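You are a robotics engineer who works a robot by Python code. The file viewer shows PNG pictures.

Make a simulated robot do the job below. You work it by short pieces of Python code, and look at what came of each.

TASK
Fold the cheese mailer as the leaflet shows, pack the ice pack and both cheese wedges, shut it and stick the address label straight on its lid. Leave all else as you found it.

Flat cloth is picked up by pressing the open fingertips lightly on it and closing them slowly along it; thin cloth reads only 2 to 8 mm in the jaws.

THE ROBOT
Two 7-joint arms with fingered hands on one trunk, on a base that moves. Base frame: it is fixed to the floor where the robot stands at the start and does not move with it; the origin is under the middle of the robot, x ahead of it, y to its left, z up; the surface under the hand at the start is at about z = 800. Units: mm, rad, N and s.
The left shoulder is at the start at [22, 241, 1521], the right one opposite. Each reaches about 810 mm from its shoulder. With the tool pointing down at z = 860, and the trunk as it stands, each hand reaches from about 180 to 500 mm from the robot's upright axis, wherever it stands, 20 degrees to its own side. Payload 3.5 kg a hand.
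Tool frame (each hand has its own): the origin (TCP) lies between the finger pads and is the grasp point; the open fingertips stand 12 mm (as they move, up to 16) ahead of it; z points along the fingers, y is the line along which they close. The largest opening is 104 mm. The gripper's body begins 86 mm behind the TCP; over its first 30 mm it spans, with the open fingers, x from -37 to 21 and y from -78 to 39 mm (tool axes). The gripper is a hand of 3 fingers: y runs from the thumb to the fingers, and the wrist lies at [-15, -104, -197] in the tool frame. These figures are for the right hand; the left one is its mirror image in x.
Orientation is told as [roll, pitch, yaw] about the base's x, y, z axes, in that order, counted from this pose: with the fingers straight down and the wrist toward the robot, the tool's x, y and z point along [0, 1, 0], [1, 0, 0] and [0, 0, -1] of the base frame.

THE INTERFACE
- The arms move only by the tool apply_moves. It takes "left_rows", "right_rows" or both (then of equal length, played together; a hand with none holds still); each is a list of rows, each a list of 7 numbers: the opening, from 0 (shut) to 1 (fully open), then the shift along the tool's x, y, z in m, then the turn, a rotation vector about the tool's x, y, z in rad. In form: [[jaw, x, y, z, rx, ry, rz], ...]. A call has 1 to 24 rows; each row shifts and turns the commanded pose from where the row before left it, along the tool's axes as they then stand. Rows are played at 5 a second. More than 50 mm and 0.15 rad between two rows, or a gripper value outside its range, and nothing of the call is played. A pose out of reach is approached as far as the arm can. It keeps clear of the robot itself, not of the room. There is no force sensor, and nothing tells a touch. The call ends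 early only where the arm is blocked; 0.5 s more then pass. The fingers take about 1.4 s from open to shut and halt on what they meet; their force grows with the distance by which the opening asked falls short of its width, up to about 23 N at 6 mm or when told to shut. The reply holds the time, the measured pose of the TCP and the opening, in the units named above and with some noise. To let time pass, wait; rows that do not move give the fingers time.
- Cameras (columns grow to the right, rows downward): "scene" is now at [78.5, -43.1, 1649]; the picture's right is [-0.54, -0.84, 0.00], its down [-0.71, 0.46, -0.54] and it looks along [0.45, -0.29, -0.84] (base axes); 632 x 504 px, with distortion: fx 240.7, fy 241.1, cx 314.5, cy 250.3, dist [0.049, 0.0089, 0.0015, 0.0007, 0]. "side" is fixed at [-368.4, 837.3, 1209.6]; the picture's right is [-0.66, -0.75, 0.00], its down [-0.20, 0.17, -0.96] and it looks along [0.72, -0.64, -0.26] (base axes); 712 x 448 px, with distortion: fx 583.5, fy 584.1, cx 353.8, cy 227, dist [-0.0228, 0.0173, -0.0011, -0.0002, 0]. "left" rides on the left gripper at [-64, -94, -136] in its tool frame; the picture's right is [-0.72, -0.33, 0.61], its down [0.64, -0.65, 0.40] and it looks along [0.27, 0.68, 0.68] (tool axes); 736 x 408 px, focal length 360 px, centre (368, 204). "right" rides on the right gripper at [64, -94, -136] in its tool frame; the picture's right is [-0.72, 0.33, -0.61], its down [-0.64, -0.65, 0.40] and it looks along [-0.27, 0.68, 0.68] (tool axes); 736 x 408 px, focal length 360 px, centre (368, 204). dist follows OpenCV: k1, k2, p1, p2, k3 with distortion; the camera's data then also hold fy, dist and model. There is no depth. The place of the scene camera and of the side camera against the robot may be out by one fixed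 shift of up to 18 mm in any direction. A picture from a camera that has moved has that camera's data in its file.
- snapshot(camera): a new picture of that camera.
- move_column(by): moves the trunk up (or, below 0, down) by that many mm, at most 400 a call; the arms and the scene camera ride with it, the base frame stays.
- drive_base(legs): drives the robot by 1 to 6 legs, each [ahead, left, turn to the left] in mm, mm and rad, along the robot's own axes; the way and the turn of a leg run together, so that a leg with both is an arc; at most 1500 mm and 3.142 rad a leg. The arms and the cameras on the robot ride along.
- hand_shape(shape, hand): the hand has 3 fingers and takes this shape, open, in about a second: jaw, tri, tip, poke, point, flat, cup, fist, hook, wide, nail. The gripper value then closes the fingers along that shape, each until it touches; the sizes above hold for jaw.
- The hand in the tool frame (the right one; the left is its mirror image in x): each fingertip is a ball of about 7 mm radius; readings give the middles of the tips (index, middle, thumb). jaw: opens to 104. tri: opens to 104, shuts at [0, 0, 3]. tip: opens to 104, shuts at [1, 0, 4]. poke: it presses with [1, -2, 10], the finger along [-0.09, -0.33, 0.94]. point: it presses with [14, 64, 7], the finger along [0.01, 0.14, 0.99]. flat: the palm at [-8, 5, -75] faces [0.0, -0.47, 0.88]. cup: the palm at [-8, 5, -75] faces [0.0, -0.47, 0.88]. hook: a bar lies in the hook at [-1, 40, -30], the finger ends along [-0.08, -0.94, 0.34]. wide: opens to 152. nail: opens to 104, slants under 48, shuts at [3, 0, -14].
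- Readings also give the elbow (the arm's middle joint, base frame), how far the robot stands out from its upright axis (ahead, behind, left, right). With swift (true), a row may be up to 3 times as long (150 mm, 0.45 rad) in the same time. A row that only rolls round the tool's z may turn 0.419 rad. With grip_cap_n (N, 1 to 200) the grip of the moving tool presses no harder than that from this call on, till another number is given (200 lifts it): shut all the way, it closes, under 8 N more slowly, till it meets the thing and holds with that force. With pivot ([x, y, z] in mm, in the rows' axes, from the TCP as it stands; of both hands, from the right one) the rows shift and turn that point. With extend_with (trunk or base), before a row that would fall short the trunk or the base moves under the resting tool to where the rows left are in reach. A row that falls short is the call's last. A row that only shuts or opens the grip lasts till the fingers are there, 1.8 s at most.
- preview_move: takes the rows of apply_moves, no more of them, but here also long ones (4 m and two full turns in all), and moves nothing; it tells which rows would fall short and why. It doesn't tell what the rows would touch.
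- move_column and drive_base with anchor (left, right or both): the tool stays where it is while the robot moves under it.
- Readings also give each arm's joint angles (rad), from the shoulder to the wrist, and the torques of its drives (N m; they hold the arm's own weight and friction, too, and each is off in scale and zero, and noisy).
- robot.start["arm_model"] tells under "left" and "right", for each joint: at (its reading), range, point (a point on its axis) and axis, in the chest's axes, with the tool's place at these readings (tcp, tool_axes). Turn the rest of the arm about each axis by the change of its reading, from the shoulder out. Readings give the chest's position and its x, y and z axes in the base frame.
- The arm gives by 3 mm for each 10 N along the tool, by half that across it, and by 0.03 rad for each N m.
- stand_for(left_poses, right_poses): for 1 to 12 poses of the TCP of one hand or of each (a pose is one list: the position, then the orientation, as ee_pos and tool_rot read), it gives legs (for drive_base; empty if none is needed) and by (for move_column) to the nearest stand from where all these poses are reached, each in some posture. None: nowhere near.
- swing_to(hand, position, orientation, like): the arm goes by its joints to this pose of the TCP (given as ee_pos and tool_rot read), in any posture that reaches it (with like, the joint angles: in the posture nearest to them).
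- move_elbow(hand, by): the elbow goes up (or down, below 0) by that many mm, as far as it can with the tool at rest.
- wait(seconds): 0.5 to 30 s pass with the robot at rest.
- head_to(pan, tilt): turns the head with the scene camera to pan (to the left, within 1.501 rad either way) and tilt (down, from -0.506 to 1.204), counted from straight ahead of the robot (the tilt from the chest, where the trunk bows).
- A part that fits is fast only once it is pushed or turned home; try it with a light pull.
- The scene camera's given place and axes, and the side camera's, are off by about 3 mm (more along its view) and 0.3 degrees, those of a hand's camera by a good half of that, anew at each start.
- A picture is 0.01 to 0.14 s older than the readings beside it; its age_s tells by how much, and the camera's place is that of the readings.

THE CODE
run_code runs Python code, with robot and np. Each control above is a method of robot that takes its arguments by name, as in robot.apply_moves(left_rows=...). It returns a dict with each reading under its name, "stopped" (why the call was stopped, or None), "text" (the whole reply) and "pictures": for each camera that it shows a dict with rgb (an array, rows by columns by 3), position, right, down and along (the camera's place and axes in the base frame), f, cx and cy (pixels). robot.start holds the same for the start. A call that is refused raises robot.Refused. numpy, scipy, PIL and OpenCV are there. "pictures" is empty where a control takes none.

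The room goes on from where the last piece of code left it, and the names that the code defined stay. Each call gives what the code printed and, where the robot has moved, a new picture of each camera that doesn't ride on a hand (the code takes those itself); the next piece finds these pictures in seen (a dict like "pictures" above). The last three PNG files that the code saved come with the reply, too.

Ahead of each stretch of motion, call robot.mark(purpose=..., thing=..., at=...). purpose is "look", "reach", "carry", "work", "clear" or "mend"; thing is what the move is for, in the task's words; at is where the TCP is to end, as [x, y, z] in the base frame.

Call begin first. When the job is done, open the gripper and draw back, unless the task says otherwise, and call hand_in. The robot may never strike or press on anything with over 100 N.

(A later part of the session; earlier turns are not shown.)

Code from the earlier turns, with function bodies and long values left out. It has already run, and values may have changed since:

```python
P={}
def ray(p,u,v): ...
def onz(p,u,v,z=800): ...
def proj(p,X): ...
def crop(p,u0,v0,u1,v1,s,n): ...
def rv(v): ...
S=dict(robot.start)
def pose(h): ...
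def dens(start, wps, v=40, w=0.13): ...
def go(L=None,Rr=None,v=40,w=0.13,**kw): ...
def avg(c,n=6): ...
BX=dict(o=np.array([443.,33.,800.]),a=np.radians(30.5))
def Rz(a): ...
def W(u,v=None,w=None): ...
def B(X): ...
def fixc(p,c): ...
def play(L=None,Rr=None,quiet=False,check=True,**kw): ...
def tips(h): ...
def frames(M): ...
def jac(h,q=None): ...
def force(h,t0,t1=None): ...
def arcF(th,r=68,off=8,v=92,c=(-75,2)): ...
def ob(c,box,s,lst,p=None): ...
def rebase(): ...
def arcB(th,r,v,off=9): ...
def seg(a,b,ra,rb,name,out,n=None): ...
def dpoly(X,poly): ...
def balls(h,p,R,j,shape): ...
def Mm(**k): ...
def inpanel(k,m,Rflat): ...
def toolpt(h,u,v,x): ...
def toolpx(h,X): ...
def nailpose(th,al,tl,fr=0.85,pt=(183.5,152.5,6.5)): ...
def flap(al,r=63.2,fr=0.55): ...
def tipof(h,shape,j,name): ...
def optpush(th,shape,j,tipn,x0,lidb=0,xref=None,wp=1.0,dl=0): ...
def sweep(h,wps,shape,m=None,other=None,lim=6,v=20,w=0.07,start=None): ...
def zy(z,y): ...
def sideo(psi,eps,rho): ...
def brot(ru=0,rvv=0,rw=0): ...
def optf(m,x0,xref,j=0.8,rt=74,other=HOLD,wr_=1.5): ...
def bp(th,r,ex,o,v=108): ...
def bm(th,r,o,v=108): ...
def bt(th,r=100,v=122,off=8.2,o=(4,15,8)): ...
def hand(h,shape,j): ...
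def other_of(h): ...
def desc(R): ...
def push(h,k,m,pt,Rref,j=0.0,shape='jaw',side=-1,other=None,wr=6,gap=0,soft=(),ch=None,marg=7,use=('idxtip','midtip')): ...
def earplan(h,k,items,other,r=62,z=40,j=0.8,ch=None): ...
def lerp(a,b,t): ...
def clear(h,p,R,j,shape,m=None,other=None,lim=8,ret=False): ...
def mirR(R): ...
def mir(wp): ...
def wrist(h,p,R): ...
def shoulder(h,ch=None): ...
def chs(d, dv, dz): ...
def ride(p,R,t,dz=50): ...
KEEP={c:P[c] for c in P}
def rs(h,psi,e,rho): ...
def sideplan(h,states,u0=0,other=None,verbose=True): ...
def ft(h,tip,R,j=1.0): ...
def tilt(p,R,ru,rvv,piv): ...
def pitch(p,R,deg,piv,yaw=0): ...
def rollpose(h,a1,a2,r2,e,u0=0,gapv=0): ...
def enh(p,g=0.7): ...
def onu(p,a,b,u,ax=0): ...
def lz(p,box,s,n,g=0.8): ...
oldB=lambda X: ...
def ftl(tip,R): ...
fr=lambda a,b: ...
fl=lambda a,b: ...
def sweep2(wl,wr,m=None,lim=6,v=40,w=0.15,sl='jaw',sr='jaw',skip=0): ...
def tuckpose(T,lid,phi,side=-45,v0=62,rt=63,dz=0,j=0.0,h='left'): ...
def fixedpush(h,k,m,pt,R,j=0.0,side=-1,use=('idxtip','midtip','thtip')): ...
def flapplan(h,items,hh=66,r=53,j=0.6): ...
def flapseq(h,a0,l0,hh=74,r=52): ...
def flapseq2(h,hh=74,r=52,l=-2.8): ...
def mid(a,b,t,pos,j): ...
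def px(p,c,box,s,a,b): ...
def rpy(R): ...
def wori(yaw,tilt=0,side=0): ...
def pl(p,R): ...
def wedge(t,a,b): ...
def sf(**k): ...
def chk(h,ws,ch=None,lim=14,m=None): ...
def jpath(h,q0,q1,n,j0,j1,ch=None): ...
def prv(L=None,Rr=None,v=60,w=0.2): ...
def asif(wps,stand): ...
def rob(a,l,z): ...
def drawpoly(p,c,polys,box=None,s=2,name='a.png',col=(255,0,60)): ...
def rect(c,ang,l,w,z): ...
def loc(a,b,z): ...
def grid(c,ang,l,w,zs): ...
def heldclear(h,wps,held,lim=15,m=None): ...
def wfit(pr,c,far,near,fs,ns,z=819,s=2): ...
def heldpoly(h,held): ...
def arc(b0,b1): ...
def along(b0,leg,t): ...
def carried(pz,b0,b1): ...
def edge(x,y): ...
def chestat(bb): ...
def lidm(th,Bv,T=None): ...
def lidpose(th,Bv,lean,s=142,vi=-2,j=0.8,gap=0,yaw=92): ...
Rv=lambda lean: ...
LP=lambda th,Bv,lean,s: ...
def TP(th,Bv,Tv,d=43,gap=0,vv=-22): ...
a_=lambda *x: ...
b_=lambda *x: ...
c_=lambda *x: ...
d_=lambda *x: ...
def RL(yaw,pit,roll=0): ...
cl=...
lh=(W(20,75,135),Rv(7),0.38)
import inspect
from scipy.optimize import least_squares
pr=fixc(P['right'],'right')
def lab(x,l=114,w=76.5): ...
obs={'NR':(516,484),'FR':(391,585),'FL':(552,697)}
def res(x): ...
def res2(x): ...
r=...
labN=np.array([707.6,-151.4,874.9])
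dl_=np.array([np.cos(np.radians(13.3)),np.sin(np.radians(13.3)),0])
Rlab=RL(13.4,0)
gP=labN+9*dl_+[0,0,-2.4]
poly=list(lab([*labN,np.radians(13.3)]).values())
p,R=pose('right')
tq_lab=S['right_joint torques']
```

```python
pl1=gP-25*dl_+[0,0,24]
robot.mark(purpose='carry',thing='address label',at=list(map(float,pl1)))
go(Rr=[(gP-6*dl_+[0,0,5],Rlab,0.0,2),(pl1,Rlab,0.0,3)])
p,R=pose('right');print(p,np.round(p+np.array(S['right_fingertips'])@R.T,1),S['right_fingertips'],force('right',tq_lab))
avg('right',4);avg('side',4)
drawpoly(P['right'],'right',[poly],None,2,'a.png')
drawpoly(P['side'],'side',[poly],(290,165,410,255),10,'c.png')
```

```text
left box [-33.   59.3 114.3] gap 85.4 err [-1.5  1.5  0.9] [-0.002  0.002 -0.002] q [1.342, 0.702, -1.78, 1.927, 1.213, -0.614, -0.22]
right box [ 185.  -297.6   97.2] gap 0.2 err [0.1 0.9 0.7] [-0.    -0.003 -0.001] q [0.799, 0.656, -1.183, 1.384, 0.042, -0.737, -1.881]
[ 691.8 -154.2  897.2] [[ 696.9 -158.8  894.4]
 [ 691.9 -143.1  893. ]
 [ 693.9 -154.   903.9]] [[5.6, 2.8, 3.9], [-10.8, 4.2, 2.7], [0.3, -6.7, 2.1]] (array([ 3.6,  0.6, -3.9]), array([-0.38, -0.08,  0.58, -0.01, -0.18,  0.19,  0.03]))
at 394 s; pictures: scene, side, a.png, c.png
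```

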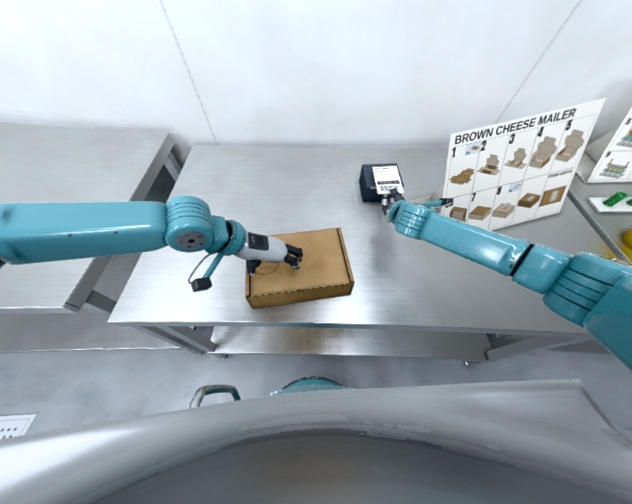

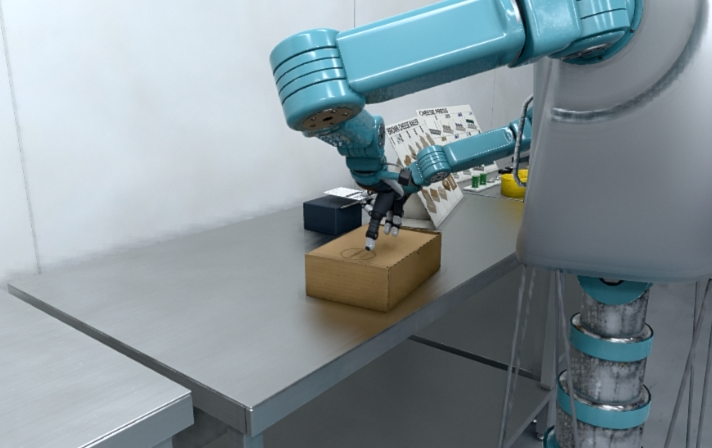

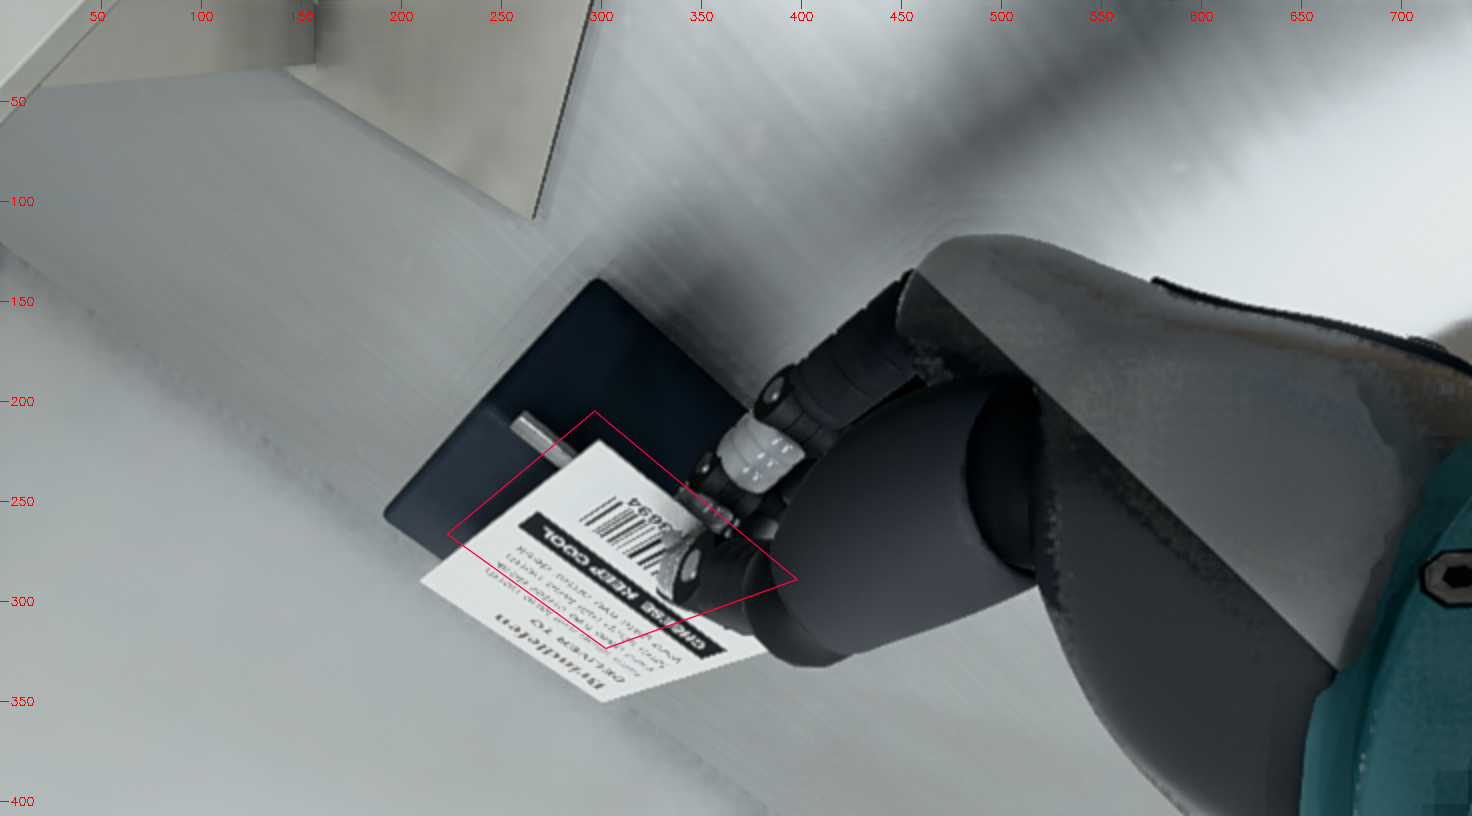

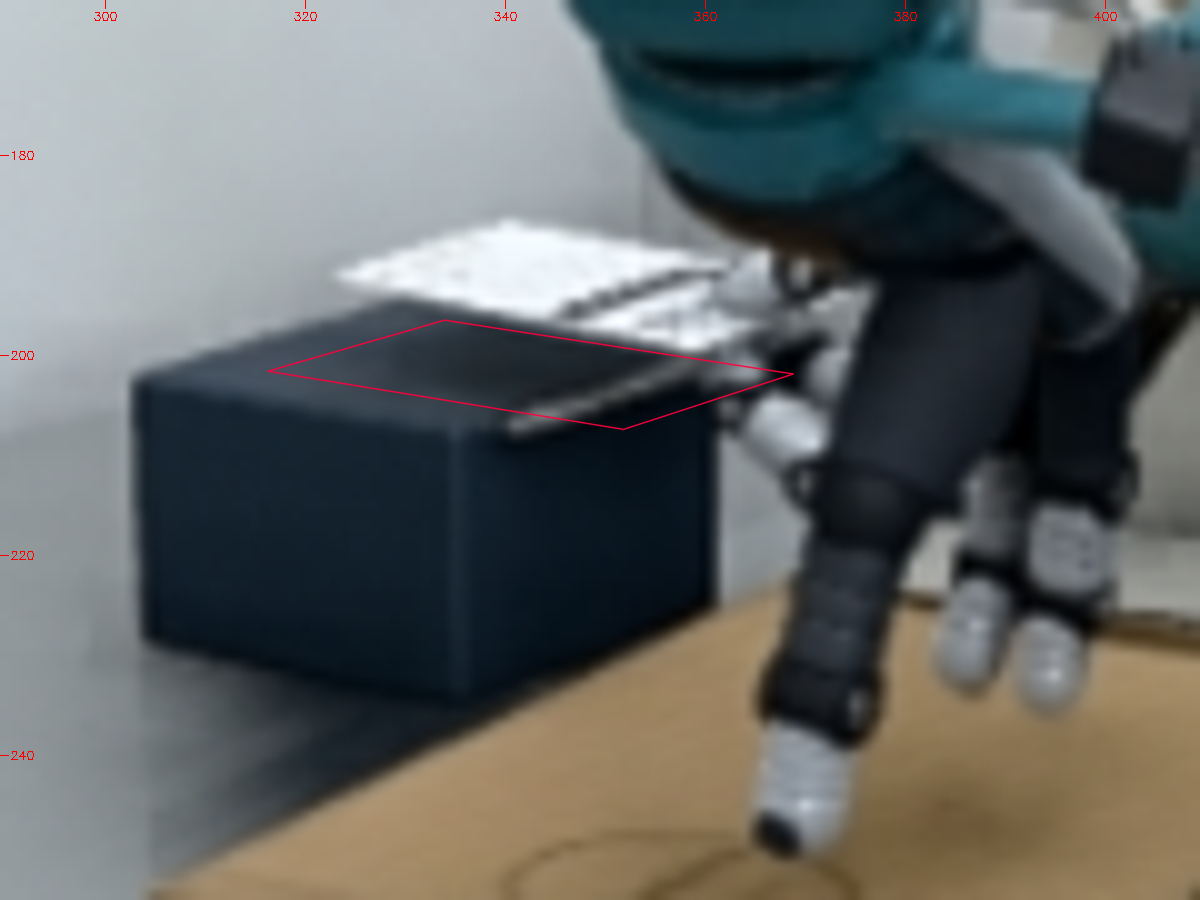

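```python
from scipy import ndimage as ndi
def edgepts(p,a,b,n=14,t0=0.08,t1=0.92,half=5):
    g=p['rgb'].astype(float)[...,2]
    a=np.array(a,float);b=np.array(b,float);d=(b-a)/np.linalg.norm(b-a);nn=np.array([-d[1],d[0]]);out=[]
    s=np.arange(-half,half+.01,0.1)
    for t in np.linspace(t0,t1,n):
        c=a+(b-a)*t
        pr_=np.mean([ndi.map_coordinates(g,[(c[1]+s*nn[1]+k*d[1]),(c[0]+s*nn[0]+k*d[0])],order=1) for k in(-1.5,-.75,0,.75,1.5)],0)
        gr=np.abs(ndi.gaussian_filter1d(pr_,5,order=1,mode='nearest'));i=np.argmax(gr);out.append(c+s[i]*nn)
    return np.array(out)
def labpts(x,l=114,w=76.5):
    # x: near-edge centre in tool frame, rotvec ; label axes in tool: along=+z, right=+x
    Rr_=rv(x[3:6]);n=np.array(x[:3])
    f=lambda a,b:n+Rr_@np.array([b,0,a])
    return dict(NR=f(0,w/2),NL=f(0,-w/2),FL=f(l,-w/2),FR=f(l,w/2))
def segres(q,A,B_,pts):
    uv=proj(q,np.array([A,B_]));d=uv[1]-uv[0];d/=np.linalg.norm(d);return (pts-uv[0])@np.array([-d[1],d[0]])
def edges_right(pic,NR,FR,FL,Ln,Nn):
    return [('NR','FR',edgepts(pic,NR,FR)),('FR','FL',edgepts(pic,FR,FL)),('FL','NL',edgepts(pic,FL,Ln)),('NR','NL',edgepts(pic,NR,Nn,n=8))]
def fitlab(pic,E,pR,x0,pri=None):
    q=fixc(pic,'right');p,R=pR
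    def res(x):
        L_={k:p+R@v for k,v in labpts(x).items()}
        r=np.concatenate([segres(q,L_[a],L_[b],pts) for a,b,pts in E])
        return r if pri is None else np.r_[r,pri(x)]
    r=least_squares(res,x0,loss='soft_l1',f_scale=0.3);return r.x,np.sqrt(np.mean(r.fun**2))
h2=lambda a:np.array(a)/2-.5
E1=edges_right(P['right'],h2((599,439)),h2((420,580)),h2((601,702)),h2((755,654)),h2((670,497)))
E0=edges_right(KEEP['lab_grip'],h2((598,439.5)),h2((427,571)),h2((606.5,697)),h2((755,656)),h2((670,497)))
def camtool(pic):
    return pic
# tool pose belonging to a picture from its camera pose
p,R=pose('right');cR=np.c_[P['right']['right'],P['right']['down'],P['right']['along']];cT=R.T@cR;cp=R.T@(np.array(P['right']['position'])-p);print(cp)
def toolof(pic):
    Rr_=np.c_[pic['right'],pic['down'],pic['along']]@cT.T;return np.array(pic['position'])-Rr_@np.array([64,-94,-136.]),Rr_
for pic,E in[(KEEP['lab_grip'],E0),(P['right'],E1)]:
    x,e=fitlab(pic,E,toolof(pic),[0,0,-10,0,0,0]);print(np.round(x[:3],1),np.round(np.degrees(x[3:]),2),e)
```

```text
[  63.4704004   -94.57845341 -135.7247377 ]
[ 0.8 -0.6 -7.6] [ 0.09  0.38 -0.1 ] 0.10133575979238689
[ 0.8 -0.1 -8.2] [ 2.25  0.52 -1.36] 0.972025256507822
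at 394 s; pictures: none, as the robot has not moved
```

```python
q=fixc(P['right'],'right');p,R=toolof(P['right']);L_={k:p+R@v for k,v in labpts(x).items()}
for a,b,pts in E1: print(a,b,np.round(segres(q,L_[a],L_[b],pts),1))
xl=x.copy()
a0d=np.degrees(BX['a']);print(a0d)
Rp=RL(a0d+0.4,20,1.2)
hov=(W(-42,-17,138),Rp,0.0)
wr=[cl[2],cl[3],hov]
chk('right',wr)
print(prv(L=[lh],Rr=wr) if False else '')
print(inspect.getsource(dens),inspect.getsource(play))
```

```text
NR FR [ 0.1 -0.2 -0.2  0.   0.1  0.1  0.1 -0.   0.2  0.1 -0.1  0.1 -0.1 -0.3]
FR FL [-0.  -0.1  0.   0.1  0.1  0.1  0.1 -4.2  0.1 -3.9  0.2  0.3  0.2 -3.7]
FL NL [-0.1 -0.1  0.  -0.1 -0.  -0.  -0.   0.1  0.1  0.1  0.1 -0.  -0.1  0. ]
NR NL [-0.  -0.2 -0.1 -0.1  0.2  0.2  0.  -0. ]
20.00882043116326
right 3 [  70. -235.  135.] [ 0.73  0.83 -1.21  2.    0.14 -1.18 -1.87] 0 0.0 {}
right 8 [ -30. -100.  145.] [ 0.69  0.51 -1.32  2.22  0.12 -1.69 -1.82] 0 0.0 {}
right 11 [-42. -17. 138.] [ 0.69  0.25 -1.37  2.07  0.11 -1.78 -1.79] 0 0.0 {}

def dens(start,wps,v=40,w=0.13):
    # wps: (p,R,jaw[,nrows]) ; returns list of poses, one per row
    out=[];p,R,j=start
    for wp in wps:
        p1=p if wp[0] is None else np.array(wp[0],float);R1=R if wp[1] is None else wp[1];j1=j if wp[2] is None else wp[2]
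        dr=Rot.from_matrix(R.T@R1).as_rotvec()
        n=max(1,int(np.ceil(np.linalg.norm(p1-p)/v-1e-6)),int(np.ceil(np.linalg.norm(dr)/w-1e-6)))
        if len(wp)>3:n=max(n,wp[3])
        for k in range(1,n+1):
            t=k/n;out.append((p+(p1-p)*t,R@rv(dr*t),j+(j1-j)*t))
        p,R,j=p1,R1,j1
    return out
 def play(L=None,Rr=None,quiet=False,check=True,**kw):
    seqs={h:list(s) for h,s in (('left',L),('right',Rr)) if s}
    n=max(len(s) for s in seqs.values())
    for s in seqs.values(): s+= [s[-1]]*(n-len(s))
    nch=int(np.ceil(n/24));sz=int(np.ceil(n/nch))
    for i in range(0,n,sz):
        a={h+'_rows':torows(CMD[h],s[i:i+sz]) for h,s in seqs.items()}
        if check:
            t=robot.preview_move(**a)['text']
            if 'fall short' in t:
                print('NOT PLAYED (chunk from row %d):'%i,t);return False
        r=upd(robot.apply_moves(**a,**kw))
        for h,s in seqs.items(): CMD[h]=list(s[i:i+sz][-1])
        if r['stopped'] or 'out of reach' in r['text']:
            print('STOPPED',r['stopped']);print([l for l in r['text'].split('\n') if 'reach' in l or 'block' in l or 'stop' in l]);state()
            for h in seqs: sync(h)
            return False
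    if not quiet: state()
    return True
at 394 s; pictures: none, as the robot has not moved
```

```python
robot.mark(purpose='carry',thing='address label',at=list(map(float,hov[0])))
go(L=[lh+(5,)],Rr=wr,v=36)
for c in ['right','left','scene','side']: avg(c,5)
def labw(x=None):
    p,R=pose('right');return {k:p+R@v for k,v in labpts(xl if x is None else x).items()}
Lw=labw();print({k:np.round(B(v),1) for k,v in Lw.items()})
tgt=[W(-55,-18+38.25,82),W(-55,-18-38.25,82),W(59,-18-38.25,84),W(59,-18+38.25,84)]
drawpoly(P['right'],'right',[list(Lw.values()),tgt],None,2,'a.png')
drawpoly(P['left'],'left',[list(Lw.values()),tgt],None,2,'b.png')
drawpoly(P['scene'],'scene',[list(Lw.values()),tgt],(230,200,380,330),8,'c.png')
```

```text
left box [ 19.   74.  136.1] gap 39.8 err [-1.  -1.   1.1] [-0.001  0.002 -0.002] q [1.412, 0.695, -1.751, 1.756, 1.566, -0.644, -0.576]
right box [-41.2 -13.4 138.7] gap 0.3 err [0.8 3.6 0.7] [-0.    -0.004 -0.001] q [0.681, 0.232, -1.36, 2.056, 0.089, -1.782, -1.803]
{'NR': array([-48.9, -52.5, 141.8]), 'NL': array([-48.8,  24. , 141.2]), 'FL': array([ 59.9,  23.6, 106.9]), 'FR': array([ 59.8, -52.9, 107.4])}
at 397 s; pictures: scene, side, a.png, b.png, c.png
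```

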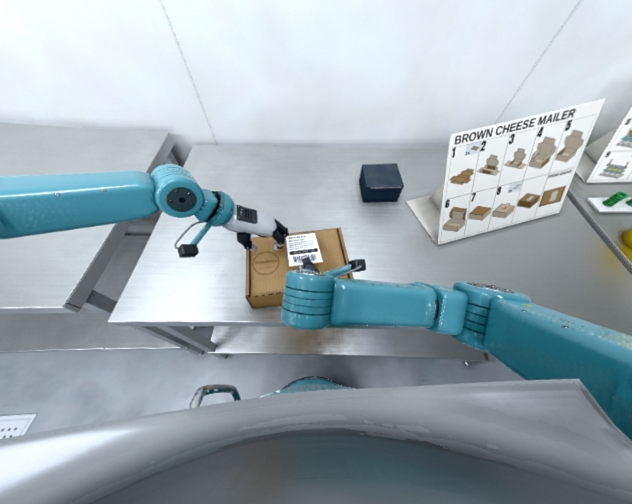

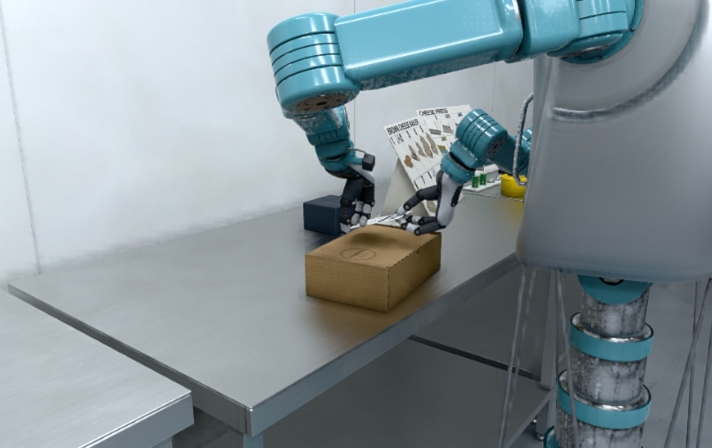

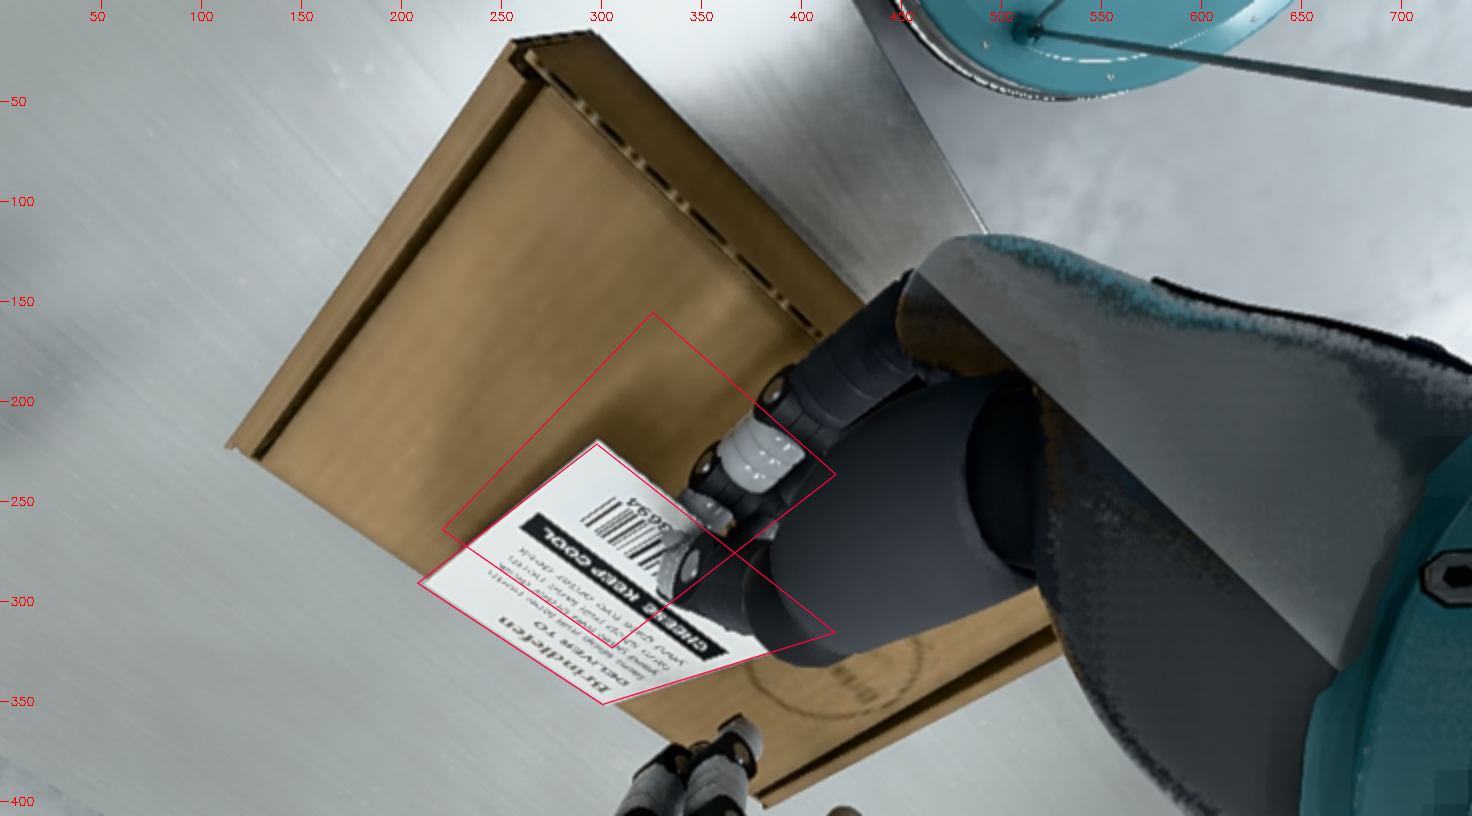

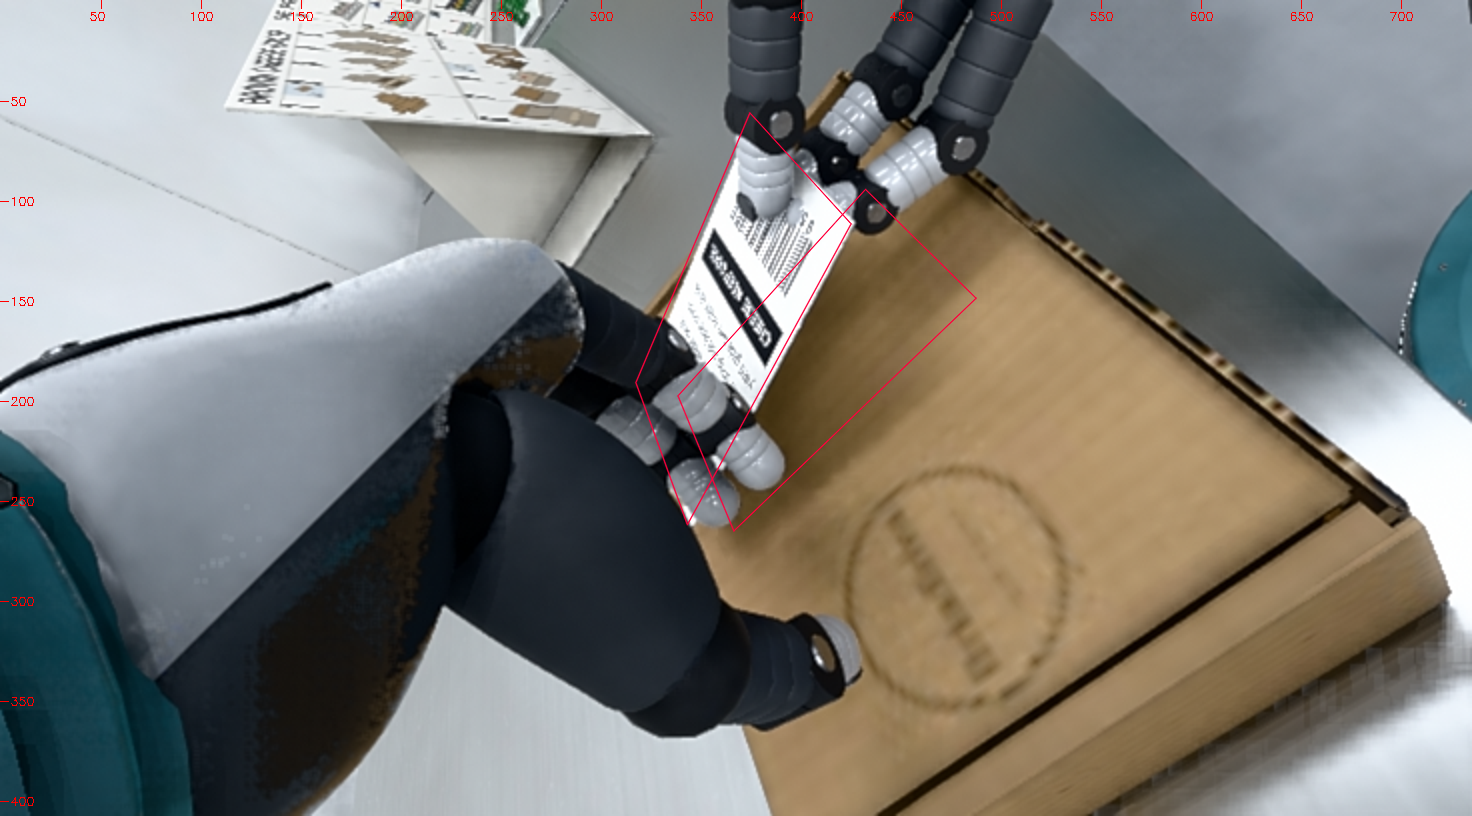

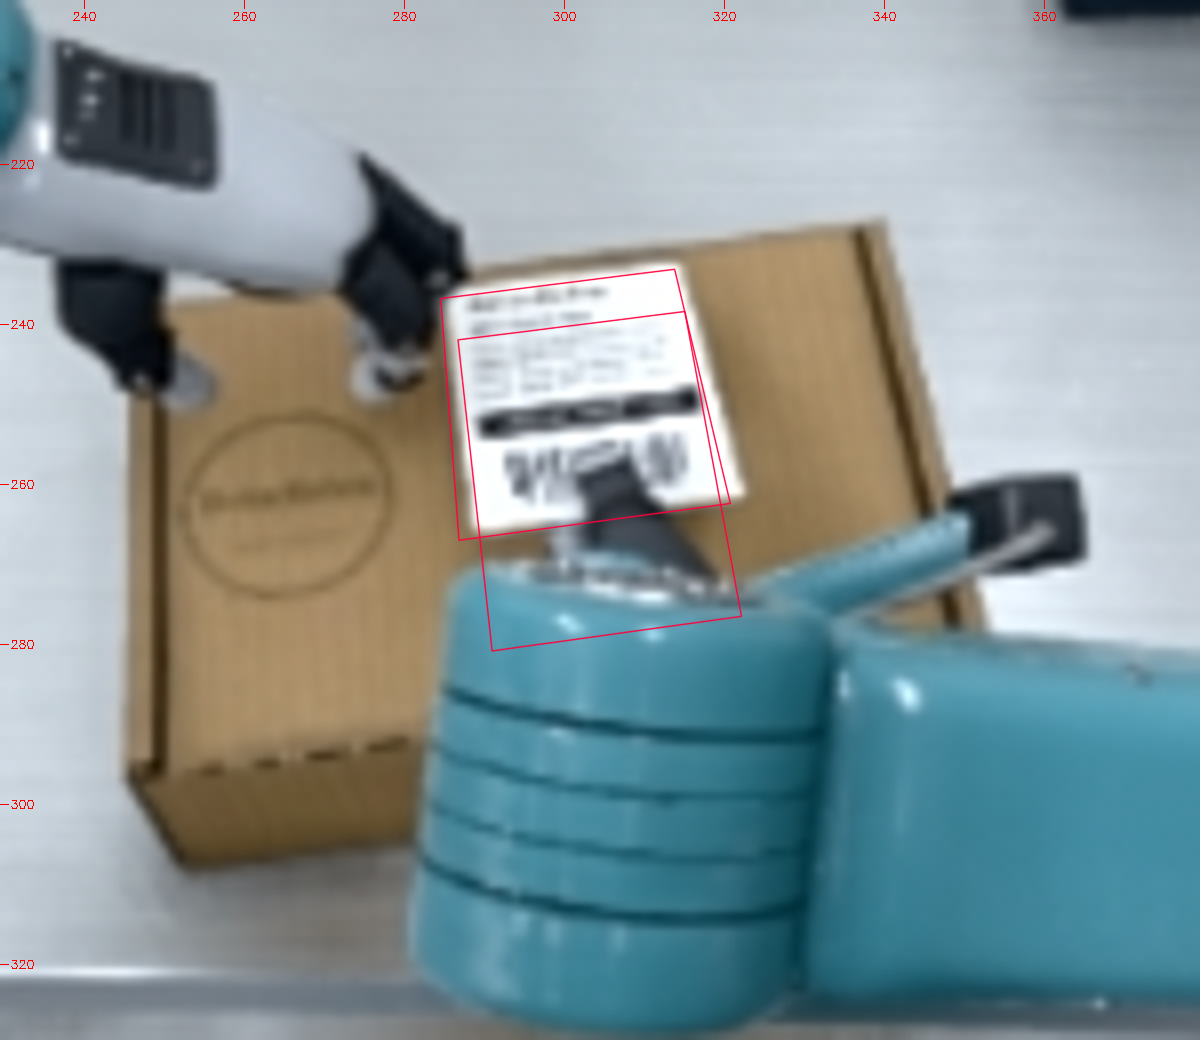

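```python
def line_w(pic,c,a,b,w,half=3):
    pts=edgepts(pic,h2(a),h2(b),half=half);q=fixc(pic,c);X=np.array([B(onz(q,u,v,800+w)) for u,v in pts])
    m=X.mean(0);d=np.linalg.svd(X-m)[2][0];ang=(np.degrees(np.arctan2(d[1],d[0]))+45)%90-45
    return np.round(m,1),round(ang,2),np.round(np.std((X-m)@np.array([-d[1],d[0],0])),2)
print('R right wall',line_w(P['right'],'right',(228,442),(510,43),85))
print('R hinge 1',line_w(P['right'],'right',(265,464),(420,572),84))
print('R hinge 2',line_w(P['right'],'right',(618,708),(680,750),84))
print('R left wall',line_w(P['right'],'right',(770,805),(1058,657),85))
print('R front bottom',line_w(P['right'],'right',(598,35),(860,298),0))
print('L hinge',line_w(P['left'],'left',(746,732),(773,812),84))
print('L front rim',line_w(P['left'],'left',(990,180),(1400,500),85))
print('L left bottom',line_w(P['left'],'left',(1445,597),(1130,812),0))
E2=edges_right(P['right'],h2((598,439)),h2((419,580)),h2((602,702)),h2((755,654)),h2((670,497)))
x2,e=fitlab(P['right'],E2,toolof(P['right']),xl);print(np.round(x2[:3],1),np.round(np.degrees(x2[3:]),2),e)
p,R=toolof(P['right']);print({k:np.round(B(p+R@v),1) for k,v in labpts(x2).items()})
```

```text
R right wall (array([ -11.5, -126. ,   85. ]), np.float64(-0.51), np.float64(0.03))
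R hinge 1 (array([ 83.2, -83.3,  84. ]), np.float64(-0.39), np.float64(0.04))
R hinge 2 (array([83.9, 60.2, 84. ]), np.float64(-0.24), np.float64(0.71))
R left wall (array([  5.3, 128.5,  85. ]), np.float64(-0.57), np.float64(0.05))
R front bottom (array([-82.9, -61.7,   0. ]), np.float64(-0.19), np.float64(0.09))
L hinge (array([84.5, 94.3, 84. ]), np.float64(-0.33), np.float64(0.03))
L front rim (array([-82.3,  74. ,  85. ]), np.float64(0.51), np.float64(0.57))
L left bottom (array([-32.3, 134.7,   0. ]), np.float64(2.76), np.float64(0.6))
[  2.   -2.6 -12.8] [ 1.45 -0.79 -2.57] 1.5428948789839072
{'NR': array([-52.7, -54. , 146.3]), 'NL': array([-54.7,  22.4, 144.8]), 'FL': array([ 53.6,  24.5, 109.1]), 'FR': array([ 55.5, -52. , 110.6])}
at 397 s; pictures: none, as the robot has not moved
```

```python
ql=fixc(P['left'],'left');p,R=pose('right')
def onplane(q,uv,pt,n):
    d=ray(q,*uv);o=np.array(q['position']);return o+d*((pt-o)@n)/(d@n)
for nm,uv in [('dip',(876,213)),('pip',(963,147))]:
    X=onplane(ql,h2(uv),p+R@[-19,0,0],R[:,0]);print(nm,np.round(R.T@(X-p),1),np.round(B(X),1))
print([j['range'] for j in robot.start['arm_model']['right']['joints']] if 'joints' in robot.start['arm_model']['right'] else robot.start['arm_model']['right'])
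for pit in [20,18,16,14]:
    Rq=RL(a0d+0.2,pit,1.2);tw=83.5+105.8*np.sin(np.radians(pit-2.25))
    print(pit,round(tw,1));chk('right',[(W(-43,-19,tw),Rq,0.0)])
```

```text
dip [-19.   20.2  -6.2] [-53.9   5.9 122.1]
pip [-19.   36.5 -30.3] [-82.1   6.1 114.9]
{'at': [-0.20525, 0.69167, -0.10036, 1.96437, 0.41591, -1.00217, 0.3838], 'range': [[-1.15192, 2.96706], [-0.40143, 2.56563], [-2.56563, 2.56563], [0.03491, 2.51327], [-2.86234, 2.86234], [-2.00713, 2.00713], [-3.00197, 3.00197]], 'point': [[20.0, -173.5, 0.0], [20.0, -240.5, 0.0], [5.8, -298.2, -68.2], [0.3, -430.7, -235.0], [91.1, -418.6, -254.0], [270.5, -358.8, -245.7], [303.8, -358.8, -289.5]], 'axis': [[0.0, -1.0, 0.0], [-0.979, 0.0, 0.2039], [-0.157, -0.6378, -0.754], [0.2275, -0.7663, 0.6009], [0.9478, 0.3159, 0.044], [0.2984, -0.927, 0.2271], [0.6052, -0.0002, -0.7961]], 'slides': [False, False, False, False, False, False, False], 'tcp': [375.8, -343.8, -442.5], 'tool_axes': [[-0.0004, 1.0, -0.0006], [1.0, 0.0004, 0.0043], [0.0043, -0.0006, -1.0]], 'A': [array([ 0., -1.,  0.]), array([-0.97899207,  0.        ,  0.20389835]), array([-0.15700362, -0.63781472, -0.7540174 ]), array([ 0.227494  , -0.76627979,  0.60088415]), array([0.94777458, 0.31589153, 0.04399882]), array([ 0.29840806, -0.92702504,  0.22710614]), array([ 6.05187203e-01, -1.99995771e-04, -7.96083167e-01])], 'P': [array([  20. , -173.5,    0. ]), array([  20. , -240.5,    0. ]), array([   5.8, -298.2,  -68.2]), array([ 3.000e-01, -4.307e+02, -2.350e+02]), array([  91.1, -418.6, -254. ]), array([ 270.5, -358.8, -245.7]), array([ 303.8, -358.8, -289.5])], 'lo': array([-1.15192, -0.40143, -2.56563,  0.03491, -2.86234, -2.00713,
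       -3.00197]), 'hi': array([2.96706, 2.56563, 2.56563, 2.51327, 2.86234, 2.00713, 3.00197])}
20 115.8
right 0 [-43. -19. 116.] [ 0.65  0.26 -1.38  2.02  0.06 -1.72 -1.79] 0 0.0 {'mid-F': 3, 'idx-F': 3, 'mid-lid': 5, 'idx-lid': 5, 'mid-T': 5, 'idx-T': 5}
18 112.2
right 0 [-43. -19. 112.] [ 0.65  0.26 -1.41  2.01  0.01 -1.69 -1.77] 0 0.0 {'idx-F': -2, 'mid-F': -1, 'mid-lid': 0, 'idx-lid': 0, 'mid-T': 0, 'idx-T': 0, 'idxtip-lid': 13, 'midtip-lid': 13}
16 108.6
right 0 [-43. -19. 109.] [ 0.64  0.27 -1.43  2.   -0.04 -1.67 -1.75] 0 0.0 {'idx-F': -7, 'mid-F': -5, 'idx-lid': -5, 'idx-T': -5, 'mid-lid': -4, 'mid-T': -4, 'idxtip-lid': 9, 'midtip-lid': 10}
14 105.0
right 0 [-43. -19. 105.] [ 0.63  0.28 -1.46  1.99 -0.09 -1.64 -1.73] 0 0.0 {'mid-lid': -9, 'idx-lid': -9, 'idx-F': -8, 'mid-T': -8, 'idx-T': -8, 'mid-F': -7, 'idxtip-lid': 6, 'midtip-lid': 6}
at 397 s; pictures: none, as the robot has not moved
```

```python
ft=np.array(S['left_fingertips']);print(ft)
a_box=np.radians(19.6);RB=Rz(a_box)
def lori(lean):
    # index->thumb along +v ; middle finger 'lean' mm higher than index per its offset
    d=ft[2]-ft[0];d/=np.linalg.norm(d);m=ft[1]-ft[0];m-=d*(m@d);m/=np.linalg.norm(m)
    A=np.c_[m,d,np.cross(m,d)]
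    l=np.radians(lean);mu=np.array([np.cos(l),0,np.sin(l)]);Bm=np.c_[mu,[0,1,0],np.cross(mu,[0,1,0])]
    return RB@Bm@A.T
Rpin=lori(3);print(np.round(Rpin,3),np.round(ft@Rpin.T@RB,1))
def lat(u,v,w,R_=None):
    R_=Rpin if R_ is None else R_
    return W(u,v,w)-R_@((ft[0]+ft[2])/2)
Rq=RL(19.6+0.55,24,1.3)
def rtcp(u,v,w,R_):
    Lp=labpts(xl);return W(u,v,w)-R_@((Lp['FL']+Lp['FR'])/2)
pq=rtcp(59,-17.5,83.3,Rq);print(B(pq),{k:np.round(B(pq+Rq@v),1) for k,v in labpts(xl).items()})
chk('right',[(pq,Rq,0.0)])
print(clear('right',pq,Rq,0.1,'jaw',lim=14))
lw=[(lat(50,35,128),Rpin,0.38),(lat(52,-17,108),Rpin,0.38),(lat(52,-17,88),Rpin,0.38)]
chk('left',lw)
print(clear('left',lw[2][0],Rpin,0.38,'jaw',None,('right',pq,Rq,0.1,'jaw'),lim=14))
chk('left',[(lat(-45,-17,88),Rpin,0.38)])
```

```text
[[ -6.   26.6   3. ]
 [ 11.5  27.3   3.9]
 [ -0.6 -26.7   3.2]]
[[ 0.898  0.429  0.096]
 [ 0.427 -0.903  0.038]
 [ 0.103  0.007 -0.995]] [[ -3.  -27.1  -3.4]
 [ 14.5 -26.   -2.5]
 [ -3.   26.5  -3.4]]
[-39.44324638 -15.86031631 122.20972204] {'NR': array([-47.1, -54.9, 125.7]), 'NL': array([-46.6,  21.6, 125.4]), 'FL': array([59.2, 20.7, 83.1]), 'FR': array([ 58.8, -55.7,  83.5])}
right 0 [-39. -16. 122.] [ 0.67  0.23 -1.33  2.01  0.16 -1.76 -1.82] 0 0.0 {'idx-F': 12, 'mid-F': 13, 'idx-lid': 14, 'idx-T': 14}
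{'idx-F': 10, 'mid-F': 11, 'idx-lid': 11, 'idx-T': 11, 'mid-lid': 12, 'mid-T': 12}
left 1 [ 53.  35. 131.] [ 1.41  0.53 -1.74  1.57  1.55 -0.64 -0.46] 0 0.0 {}
left 3 [ 55. -17. 111.] [ 1.38  0.36 -1.75  1.43  1.51 -0.62 -0.41] 0 0.0 {}
left 4 [ 55. -17.  91.] [ 1.34  0.34 -1.76  1.38  1.51 -0.59 -0.45] 0 0.0 {'idxtip-lid': -4, 'thtip-lid': -3, 'midtip-lid': -2, 'idx-lid': 4, 'mid-lid': 6, 'th-lid': 6, 'midtip-B': 9, 'mid-B': 13}
{'idxtip-lid': -4, 'thtip-lid': -3, 'midtip-lid': -2, 'idx-lid': 4, 'mid-lid': 6, 'th-lid': 6, 'midtip-B': 9, 'mid-B': 13}
left 2 [-42. -17.  91.] [ 1.3   0.45 -1.8   1.8   0.98 -0.64  0.12] 0 0.0 {'idxtip-lid': -4, 'thtip-lid': -3, 'midtip-lid': -2, 'idx-lid': 4, 'mid-lid': 6, 'th-lid': 6}
at 397 s; pictures: none, as the robot has not moved
```

```python
Rpin=lori(5)
pqc=pq+RB@np.array([-0.5,-1.8,0.3])
robot.mark(purpose='carry',thing='address label',at=list(map(float,pqc)))
go(L=[(lat(48,35,128),Rpin,0.38,2),(lat(51,-15,108),Rpin,0.38,3)],Rr=[(pqc+[0,0,5],Rq,0.0,3),(pqc,Rq,0.0,2)])
for c in ['right','left','scene','side']: avg(c,5)
Lw=labw();print({k:np.round(B(v),1) for k,v in Lw.items()});print(np.round(tips('left'),1));tl0=S['left_joint torques'];tr0=S['right_joint torques']
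drawpoly(P['right'],'right',[list(Lw.values())],(100,150,500,408),3,'a.png')
drawpoly(P['left'],'left',[list(Lw.values())],(250,0,736,408),3,'b.png')
drawpoly(P['side'],'side',[list(Lw.values())],(300,170,460,290),8,'c.png')
```

```text
left box [ 52.9 -15.3 112.8] gap 39.8 err [-0.9 -0.6  1.3] [ 0.001 -0.001 -0.005] q [1.375, 0.379, -1.759, 1.473, 1.421, -0.6, -0.353]
right box [-38.5 -15.7 121.9] gap 0.2 err [ 1.4  2.  -0.6] [ 0.004 -0.006 -0.003] q [0.672, 0.234, -1.328, 2.009, 0.155, -1.751, -1.817]
{'NR': array([-46.3, -54.7, 125.3]), 'NL': array([-45.6,  21.8, 125.1]), 'FL': array([60.5, 20.7, 83.5]), 'FR': array([ 59.9, -55.8,  83.8])}
[[ 49.8 -42.4 109.3]
 [ 67.2 -41.5 110.8]
 [ 50.4  11.2 109.3]]
at 398 s; pictures: scene, side, a.png, b.png, c.png
```

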